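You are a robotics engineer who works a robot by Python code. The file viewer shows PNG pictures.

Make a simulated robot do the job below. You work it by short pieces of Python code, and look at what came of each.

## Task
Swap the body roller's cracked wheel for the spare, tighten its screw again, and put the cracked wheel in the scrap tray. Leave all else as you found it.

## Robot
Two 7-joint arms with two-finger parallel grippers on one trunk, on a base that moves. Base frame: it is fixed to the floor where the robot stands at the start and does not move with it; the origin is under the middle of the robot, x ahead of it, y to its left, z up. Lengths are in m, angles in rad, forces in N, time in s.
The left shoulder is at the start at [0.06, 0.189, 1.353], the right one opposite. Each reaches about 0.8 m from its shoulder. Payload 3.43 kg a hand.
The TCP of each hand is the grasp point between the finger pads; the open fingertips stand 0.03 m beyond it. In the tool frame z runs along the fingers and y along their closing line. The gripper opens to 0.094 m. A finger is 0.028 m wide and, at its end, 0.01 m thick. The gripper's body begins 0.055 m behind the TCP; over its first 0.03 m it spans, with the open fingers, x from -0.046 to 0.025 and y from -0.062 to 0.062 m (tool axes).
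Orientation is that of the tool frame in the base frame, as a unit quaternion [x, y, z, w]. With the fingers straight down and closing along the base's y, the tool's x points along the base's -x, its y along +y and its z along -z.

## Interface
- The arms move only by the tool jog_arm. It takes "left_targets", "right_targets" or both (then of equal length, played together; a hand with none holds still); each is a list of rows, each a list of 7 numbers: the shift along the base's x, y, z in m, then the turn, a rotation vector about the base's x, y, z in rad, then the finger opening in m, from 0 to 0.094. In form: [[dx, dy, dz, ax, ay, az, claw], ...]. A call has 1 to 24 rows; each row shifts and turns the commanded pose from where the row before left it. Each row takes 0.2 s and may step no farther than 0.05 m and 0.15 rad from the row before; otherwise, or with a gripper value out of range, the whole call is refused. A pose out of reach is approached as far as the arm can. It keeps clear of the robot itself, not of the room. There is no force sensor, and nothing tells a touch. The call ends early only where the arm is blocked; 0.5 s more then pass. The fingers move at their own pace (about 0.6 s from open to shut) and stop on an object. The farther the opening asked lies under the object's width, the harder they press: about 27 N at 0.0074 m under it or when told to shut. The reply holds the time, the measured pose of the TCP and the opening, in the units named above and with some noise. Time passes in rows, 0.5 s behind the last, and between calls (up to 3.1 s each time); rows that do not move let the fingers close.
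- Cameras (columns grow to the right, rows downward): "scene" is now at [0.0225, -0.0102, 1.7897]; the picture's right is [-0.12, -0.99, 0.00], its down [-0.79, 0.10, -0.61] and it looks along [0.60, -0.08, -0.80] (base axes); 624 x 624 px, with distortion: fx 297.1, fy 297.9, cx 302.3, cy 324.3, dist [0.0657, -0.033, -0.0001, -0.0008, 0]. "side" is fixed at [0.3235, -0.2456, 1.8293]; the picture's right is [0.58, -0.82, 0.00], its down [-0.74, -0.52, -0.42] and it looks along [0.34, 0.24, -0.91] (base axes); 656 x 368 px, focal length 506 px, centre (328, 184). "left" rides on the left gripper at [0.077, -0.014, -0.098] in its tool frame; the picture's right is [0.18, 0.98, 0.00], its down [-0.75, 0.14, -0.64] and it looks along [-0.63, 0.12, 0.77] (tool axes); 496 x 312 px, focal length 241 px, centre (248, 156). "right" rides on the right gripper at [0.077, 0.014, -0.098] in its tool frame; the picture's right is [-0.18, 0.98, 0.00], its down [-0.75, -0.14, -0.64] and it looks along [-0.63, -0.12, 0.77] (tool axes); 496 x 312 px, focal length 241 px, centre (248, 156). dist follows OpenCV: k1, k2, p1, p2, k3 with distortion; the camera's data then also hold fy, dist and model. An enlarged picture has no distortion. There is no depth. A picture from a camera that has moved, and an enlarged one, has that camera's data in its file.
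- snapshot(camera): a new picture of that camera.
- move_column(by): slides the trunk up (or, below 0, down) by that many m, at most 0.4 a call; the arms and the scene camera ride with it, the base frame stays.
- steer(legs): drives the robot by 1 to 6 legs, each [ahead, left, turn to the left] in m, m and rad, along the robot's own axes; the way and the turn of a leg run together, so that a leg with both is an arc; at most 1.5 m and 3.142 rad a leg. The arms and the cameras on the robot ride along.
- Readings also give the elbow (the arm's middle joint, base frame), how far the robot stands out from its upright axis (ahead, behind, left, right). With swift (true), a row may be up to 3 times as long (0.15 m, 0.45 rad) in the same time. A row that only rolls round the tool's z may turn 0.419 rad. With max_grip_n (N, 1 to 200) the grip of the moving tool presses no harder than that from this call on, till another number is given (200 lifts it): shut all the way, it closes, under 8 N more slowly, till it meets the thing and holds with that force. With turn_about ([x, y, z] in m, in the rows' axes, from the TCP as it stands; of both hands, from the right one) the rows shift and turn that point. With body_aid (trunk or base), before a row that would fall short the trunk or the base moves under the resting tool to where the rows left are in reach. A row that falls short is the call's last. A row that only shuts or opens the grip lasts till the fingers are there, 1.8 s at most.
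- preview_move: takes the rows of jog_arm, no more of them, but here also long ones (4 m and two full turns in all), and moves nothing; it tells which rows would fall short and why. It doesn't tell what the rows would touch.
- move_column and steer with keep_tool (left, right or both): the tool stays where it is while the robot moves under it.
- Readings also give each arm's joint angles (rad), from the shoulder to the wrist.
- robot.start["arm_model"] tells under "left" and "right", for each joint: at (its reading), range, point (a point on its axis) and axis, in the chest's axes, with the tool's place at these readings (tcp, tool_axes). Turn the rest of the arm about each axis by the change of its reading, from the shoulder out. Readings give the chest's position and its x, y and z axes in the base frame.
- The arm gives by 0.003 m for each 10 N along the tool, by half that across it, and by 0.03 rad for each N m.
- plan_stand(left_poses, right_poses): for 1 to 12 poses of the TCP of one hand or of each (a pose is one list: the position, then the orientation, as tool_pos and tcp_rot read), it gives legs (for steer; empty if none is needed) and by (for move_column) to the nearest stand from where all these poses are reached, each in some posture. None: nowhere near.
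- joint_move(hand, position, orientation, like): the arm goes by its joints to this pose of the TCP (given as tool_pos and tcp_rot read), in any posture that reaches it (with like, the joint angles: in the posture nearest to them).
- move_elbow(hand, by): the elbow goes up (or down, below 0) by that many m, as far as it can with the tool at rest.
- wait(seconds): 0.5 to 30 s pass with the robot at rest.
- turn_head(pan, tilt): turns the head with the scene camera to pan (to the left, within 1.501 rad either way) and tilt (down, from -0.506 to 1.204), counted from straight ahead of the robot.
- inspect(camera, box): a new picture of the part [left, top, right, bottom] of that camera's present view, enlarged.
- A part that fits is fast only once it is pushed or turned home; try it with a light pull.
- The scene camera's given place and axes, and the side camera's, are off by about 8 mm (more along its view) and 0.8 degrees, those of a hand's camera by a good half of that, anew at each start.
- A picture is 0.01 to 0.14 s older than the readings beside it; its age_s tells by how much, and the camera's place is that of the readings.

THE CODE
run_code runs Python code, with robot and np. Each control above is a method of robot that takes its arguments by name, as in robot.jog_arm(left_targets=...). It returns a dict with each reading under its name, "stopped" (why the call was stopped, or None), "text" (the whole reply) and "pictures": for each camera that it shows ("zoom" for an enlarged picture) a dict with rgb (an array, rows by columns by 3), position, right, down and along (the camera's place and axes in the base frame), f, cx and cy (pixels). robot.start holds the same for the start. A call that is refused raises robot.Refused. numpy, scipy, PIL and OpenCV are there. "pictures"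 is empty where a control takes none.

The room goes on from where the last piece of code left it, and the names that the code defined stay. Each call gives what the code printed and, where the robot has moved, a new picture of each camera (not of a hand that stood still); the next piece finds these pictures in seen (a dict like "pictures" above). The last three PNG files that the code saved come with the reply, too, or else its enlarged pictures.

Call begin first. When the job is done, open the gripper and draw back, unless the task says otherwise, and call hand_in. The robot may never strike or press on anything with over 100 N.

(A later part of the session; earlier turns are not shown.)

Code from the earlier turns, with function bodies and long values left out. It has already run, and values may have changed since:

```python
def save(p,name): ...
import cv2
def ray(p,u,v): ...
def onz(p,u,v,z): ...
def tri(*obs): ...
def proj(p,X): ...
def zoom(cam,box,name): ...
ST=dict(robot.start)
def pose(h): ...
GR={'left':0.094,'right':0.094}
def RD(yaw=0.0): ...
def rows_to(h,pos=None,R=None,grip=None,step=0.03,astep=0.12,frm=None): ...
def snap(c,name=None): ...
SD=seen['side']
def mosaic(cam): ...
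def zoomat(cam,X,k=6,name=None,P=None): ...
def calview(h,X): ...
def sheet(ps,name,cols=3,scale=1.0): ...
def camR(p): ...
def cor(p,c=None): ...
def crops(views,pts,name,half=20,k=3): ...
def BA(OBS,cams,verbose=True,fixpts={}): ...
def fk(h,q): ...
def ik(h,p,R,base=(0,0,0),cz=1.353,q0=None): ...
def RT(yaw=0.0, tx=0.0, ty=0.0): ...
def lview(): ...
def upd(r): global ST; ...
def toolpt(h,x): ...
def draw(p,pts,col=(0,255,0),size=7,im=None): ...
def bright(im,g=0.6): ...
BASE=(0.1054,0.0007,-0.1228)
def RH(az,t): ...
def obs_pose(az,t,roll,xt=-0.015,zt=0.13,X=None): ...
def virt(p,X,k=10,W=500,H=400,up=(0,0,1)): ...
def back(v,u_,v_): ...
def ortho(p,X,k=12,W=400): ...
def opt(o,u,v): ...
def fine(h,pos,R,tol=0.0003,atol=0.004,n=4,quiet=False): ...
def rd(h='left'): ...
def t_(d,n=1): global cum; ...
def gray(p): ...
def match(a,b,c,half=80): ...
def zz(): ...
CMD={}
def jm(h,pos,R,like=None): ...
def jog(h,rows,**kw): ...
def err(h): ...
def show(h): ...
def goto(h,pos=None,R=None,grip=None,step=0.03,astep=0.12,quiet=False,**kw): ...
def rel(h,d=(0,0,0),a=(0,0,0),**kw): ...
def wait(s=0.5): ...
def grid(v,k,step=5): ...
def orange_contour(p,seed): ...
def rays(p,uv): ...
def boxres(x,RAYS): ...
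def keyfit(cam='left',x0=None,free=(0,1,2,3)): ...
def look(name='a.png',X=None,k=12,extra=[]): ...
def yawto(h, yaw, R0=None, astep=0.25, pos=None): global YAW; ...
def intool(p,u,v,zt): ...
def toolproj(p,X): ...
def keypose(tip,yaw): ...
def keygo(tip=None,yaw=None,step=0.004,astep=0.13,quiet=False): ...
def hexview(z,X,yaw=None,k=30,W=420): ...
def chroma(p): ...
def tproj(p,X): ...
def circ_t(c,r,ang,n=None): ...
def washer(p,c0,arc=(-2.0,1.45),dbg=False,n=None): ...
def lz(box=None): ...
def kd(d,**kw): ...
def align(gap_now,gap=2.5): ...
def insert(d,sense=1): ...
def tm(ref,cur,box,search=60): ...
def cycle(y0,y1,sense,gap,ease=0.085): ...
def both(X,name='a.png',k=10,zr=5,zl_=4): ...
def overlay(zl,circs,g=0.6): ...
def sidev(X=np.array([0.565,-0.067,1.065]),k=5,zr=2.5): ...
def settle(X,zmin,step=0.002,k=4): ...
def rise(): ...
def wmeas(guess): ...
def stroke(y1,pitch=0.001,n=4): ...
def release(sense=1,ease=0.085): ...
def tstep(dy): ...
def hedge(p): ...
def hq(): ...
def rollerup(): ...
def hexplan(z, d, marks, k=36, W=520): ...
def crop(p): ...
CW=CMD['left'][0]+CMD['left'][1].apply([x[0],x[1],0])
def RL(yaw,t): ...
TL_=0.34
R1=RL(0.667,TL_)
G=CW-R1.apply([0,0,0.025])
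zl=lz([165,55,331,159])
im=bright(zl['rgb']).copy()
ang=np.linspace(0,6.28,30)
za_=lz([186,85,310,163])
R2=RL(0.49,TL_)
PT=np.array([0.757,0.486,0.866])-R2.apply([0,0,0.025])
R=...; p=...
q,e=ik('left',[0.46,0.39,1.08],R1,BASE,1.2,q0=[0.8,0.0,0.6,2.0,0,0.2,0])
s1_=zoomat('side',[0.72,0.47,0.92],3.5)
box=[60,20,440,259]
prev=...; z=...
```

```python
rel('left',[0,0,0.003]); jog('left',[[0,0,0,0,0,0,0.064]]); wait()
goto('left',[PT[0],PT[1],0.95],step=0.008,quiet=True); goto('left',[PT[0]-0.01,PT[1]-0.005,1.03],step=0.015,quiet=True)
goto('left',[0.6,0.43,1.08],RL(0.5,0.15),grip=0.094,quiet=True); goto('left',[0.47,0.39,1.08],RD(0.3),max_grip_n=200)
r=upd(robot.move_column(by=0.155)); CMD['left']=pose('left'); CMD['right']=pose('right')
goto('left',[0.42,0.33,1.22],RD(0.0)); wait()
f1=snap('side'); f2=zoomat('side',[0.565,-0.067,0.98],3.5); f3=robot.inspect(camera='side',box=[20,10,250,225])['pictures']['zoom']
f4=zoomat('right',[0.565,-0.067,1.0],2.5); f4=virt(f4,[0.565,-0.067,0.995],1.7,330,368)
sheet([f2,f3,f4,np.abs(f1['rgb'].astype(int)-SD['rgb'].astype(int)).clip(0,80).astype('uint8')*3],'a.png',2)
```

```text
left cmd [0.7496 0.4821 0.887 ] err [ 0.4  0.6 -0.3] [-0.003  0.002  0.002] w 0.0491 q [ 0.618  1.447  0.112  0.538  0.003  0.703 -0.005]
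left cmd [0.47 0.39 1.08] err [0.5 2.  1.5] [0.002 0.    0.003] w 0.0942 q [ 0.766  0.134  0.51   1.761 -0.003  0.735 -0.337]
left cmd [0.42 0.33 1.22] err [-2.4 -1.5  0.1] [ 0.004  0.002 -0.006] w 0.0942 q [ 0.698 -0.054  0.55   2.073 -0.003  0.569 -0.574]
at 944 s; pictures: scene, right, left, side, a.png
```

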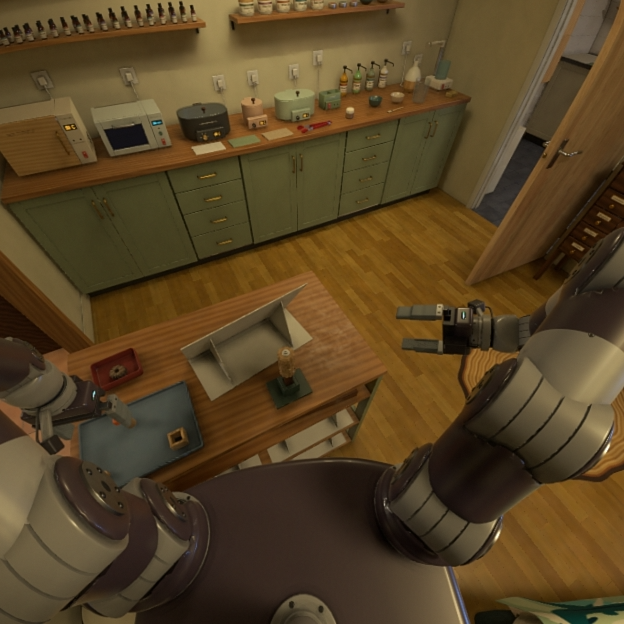

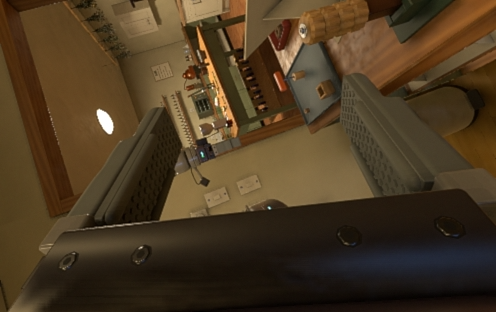

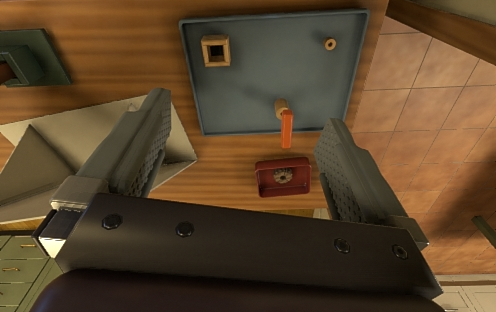

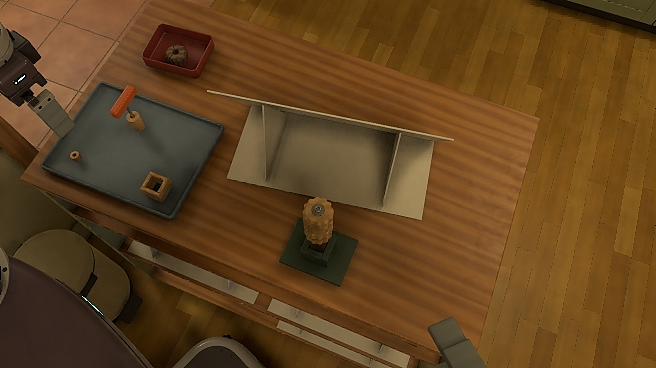

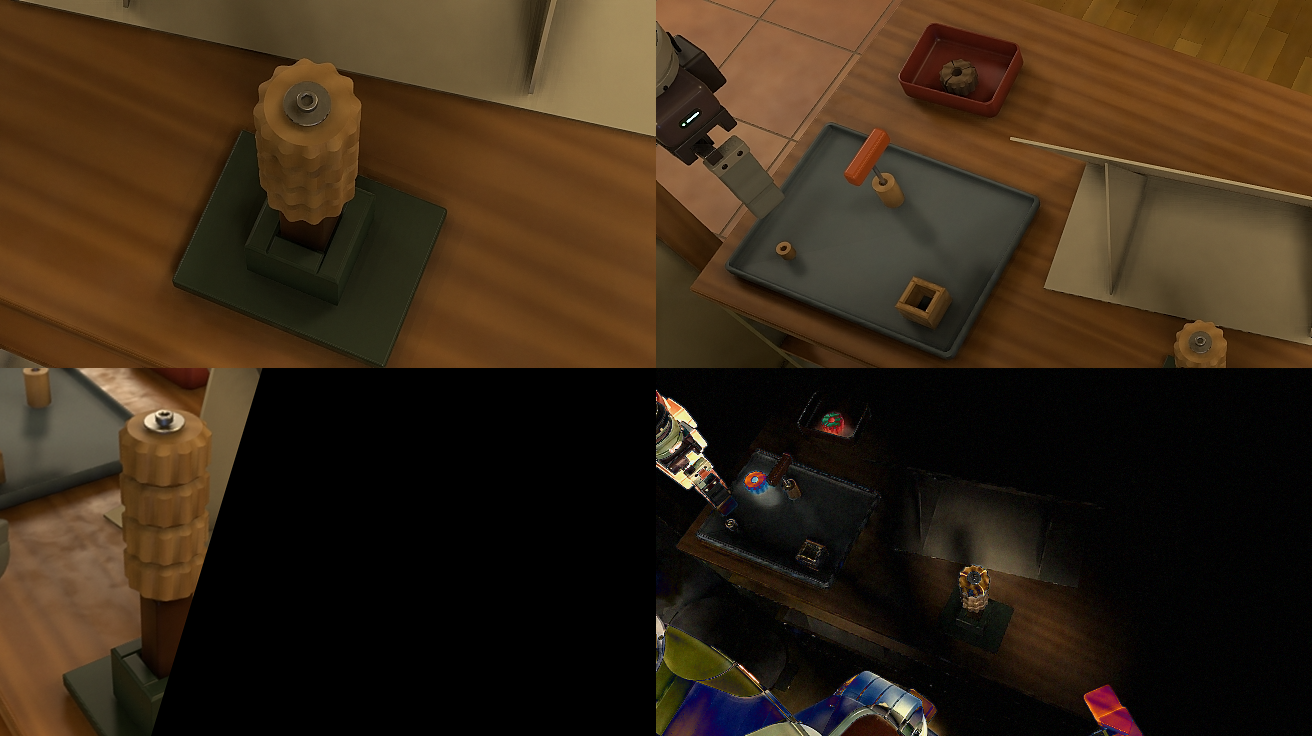

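Request:
hand_in()

```text
Handed in.
```

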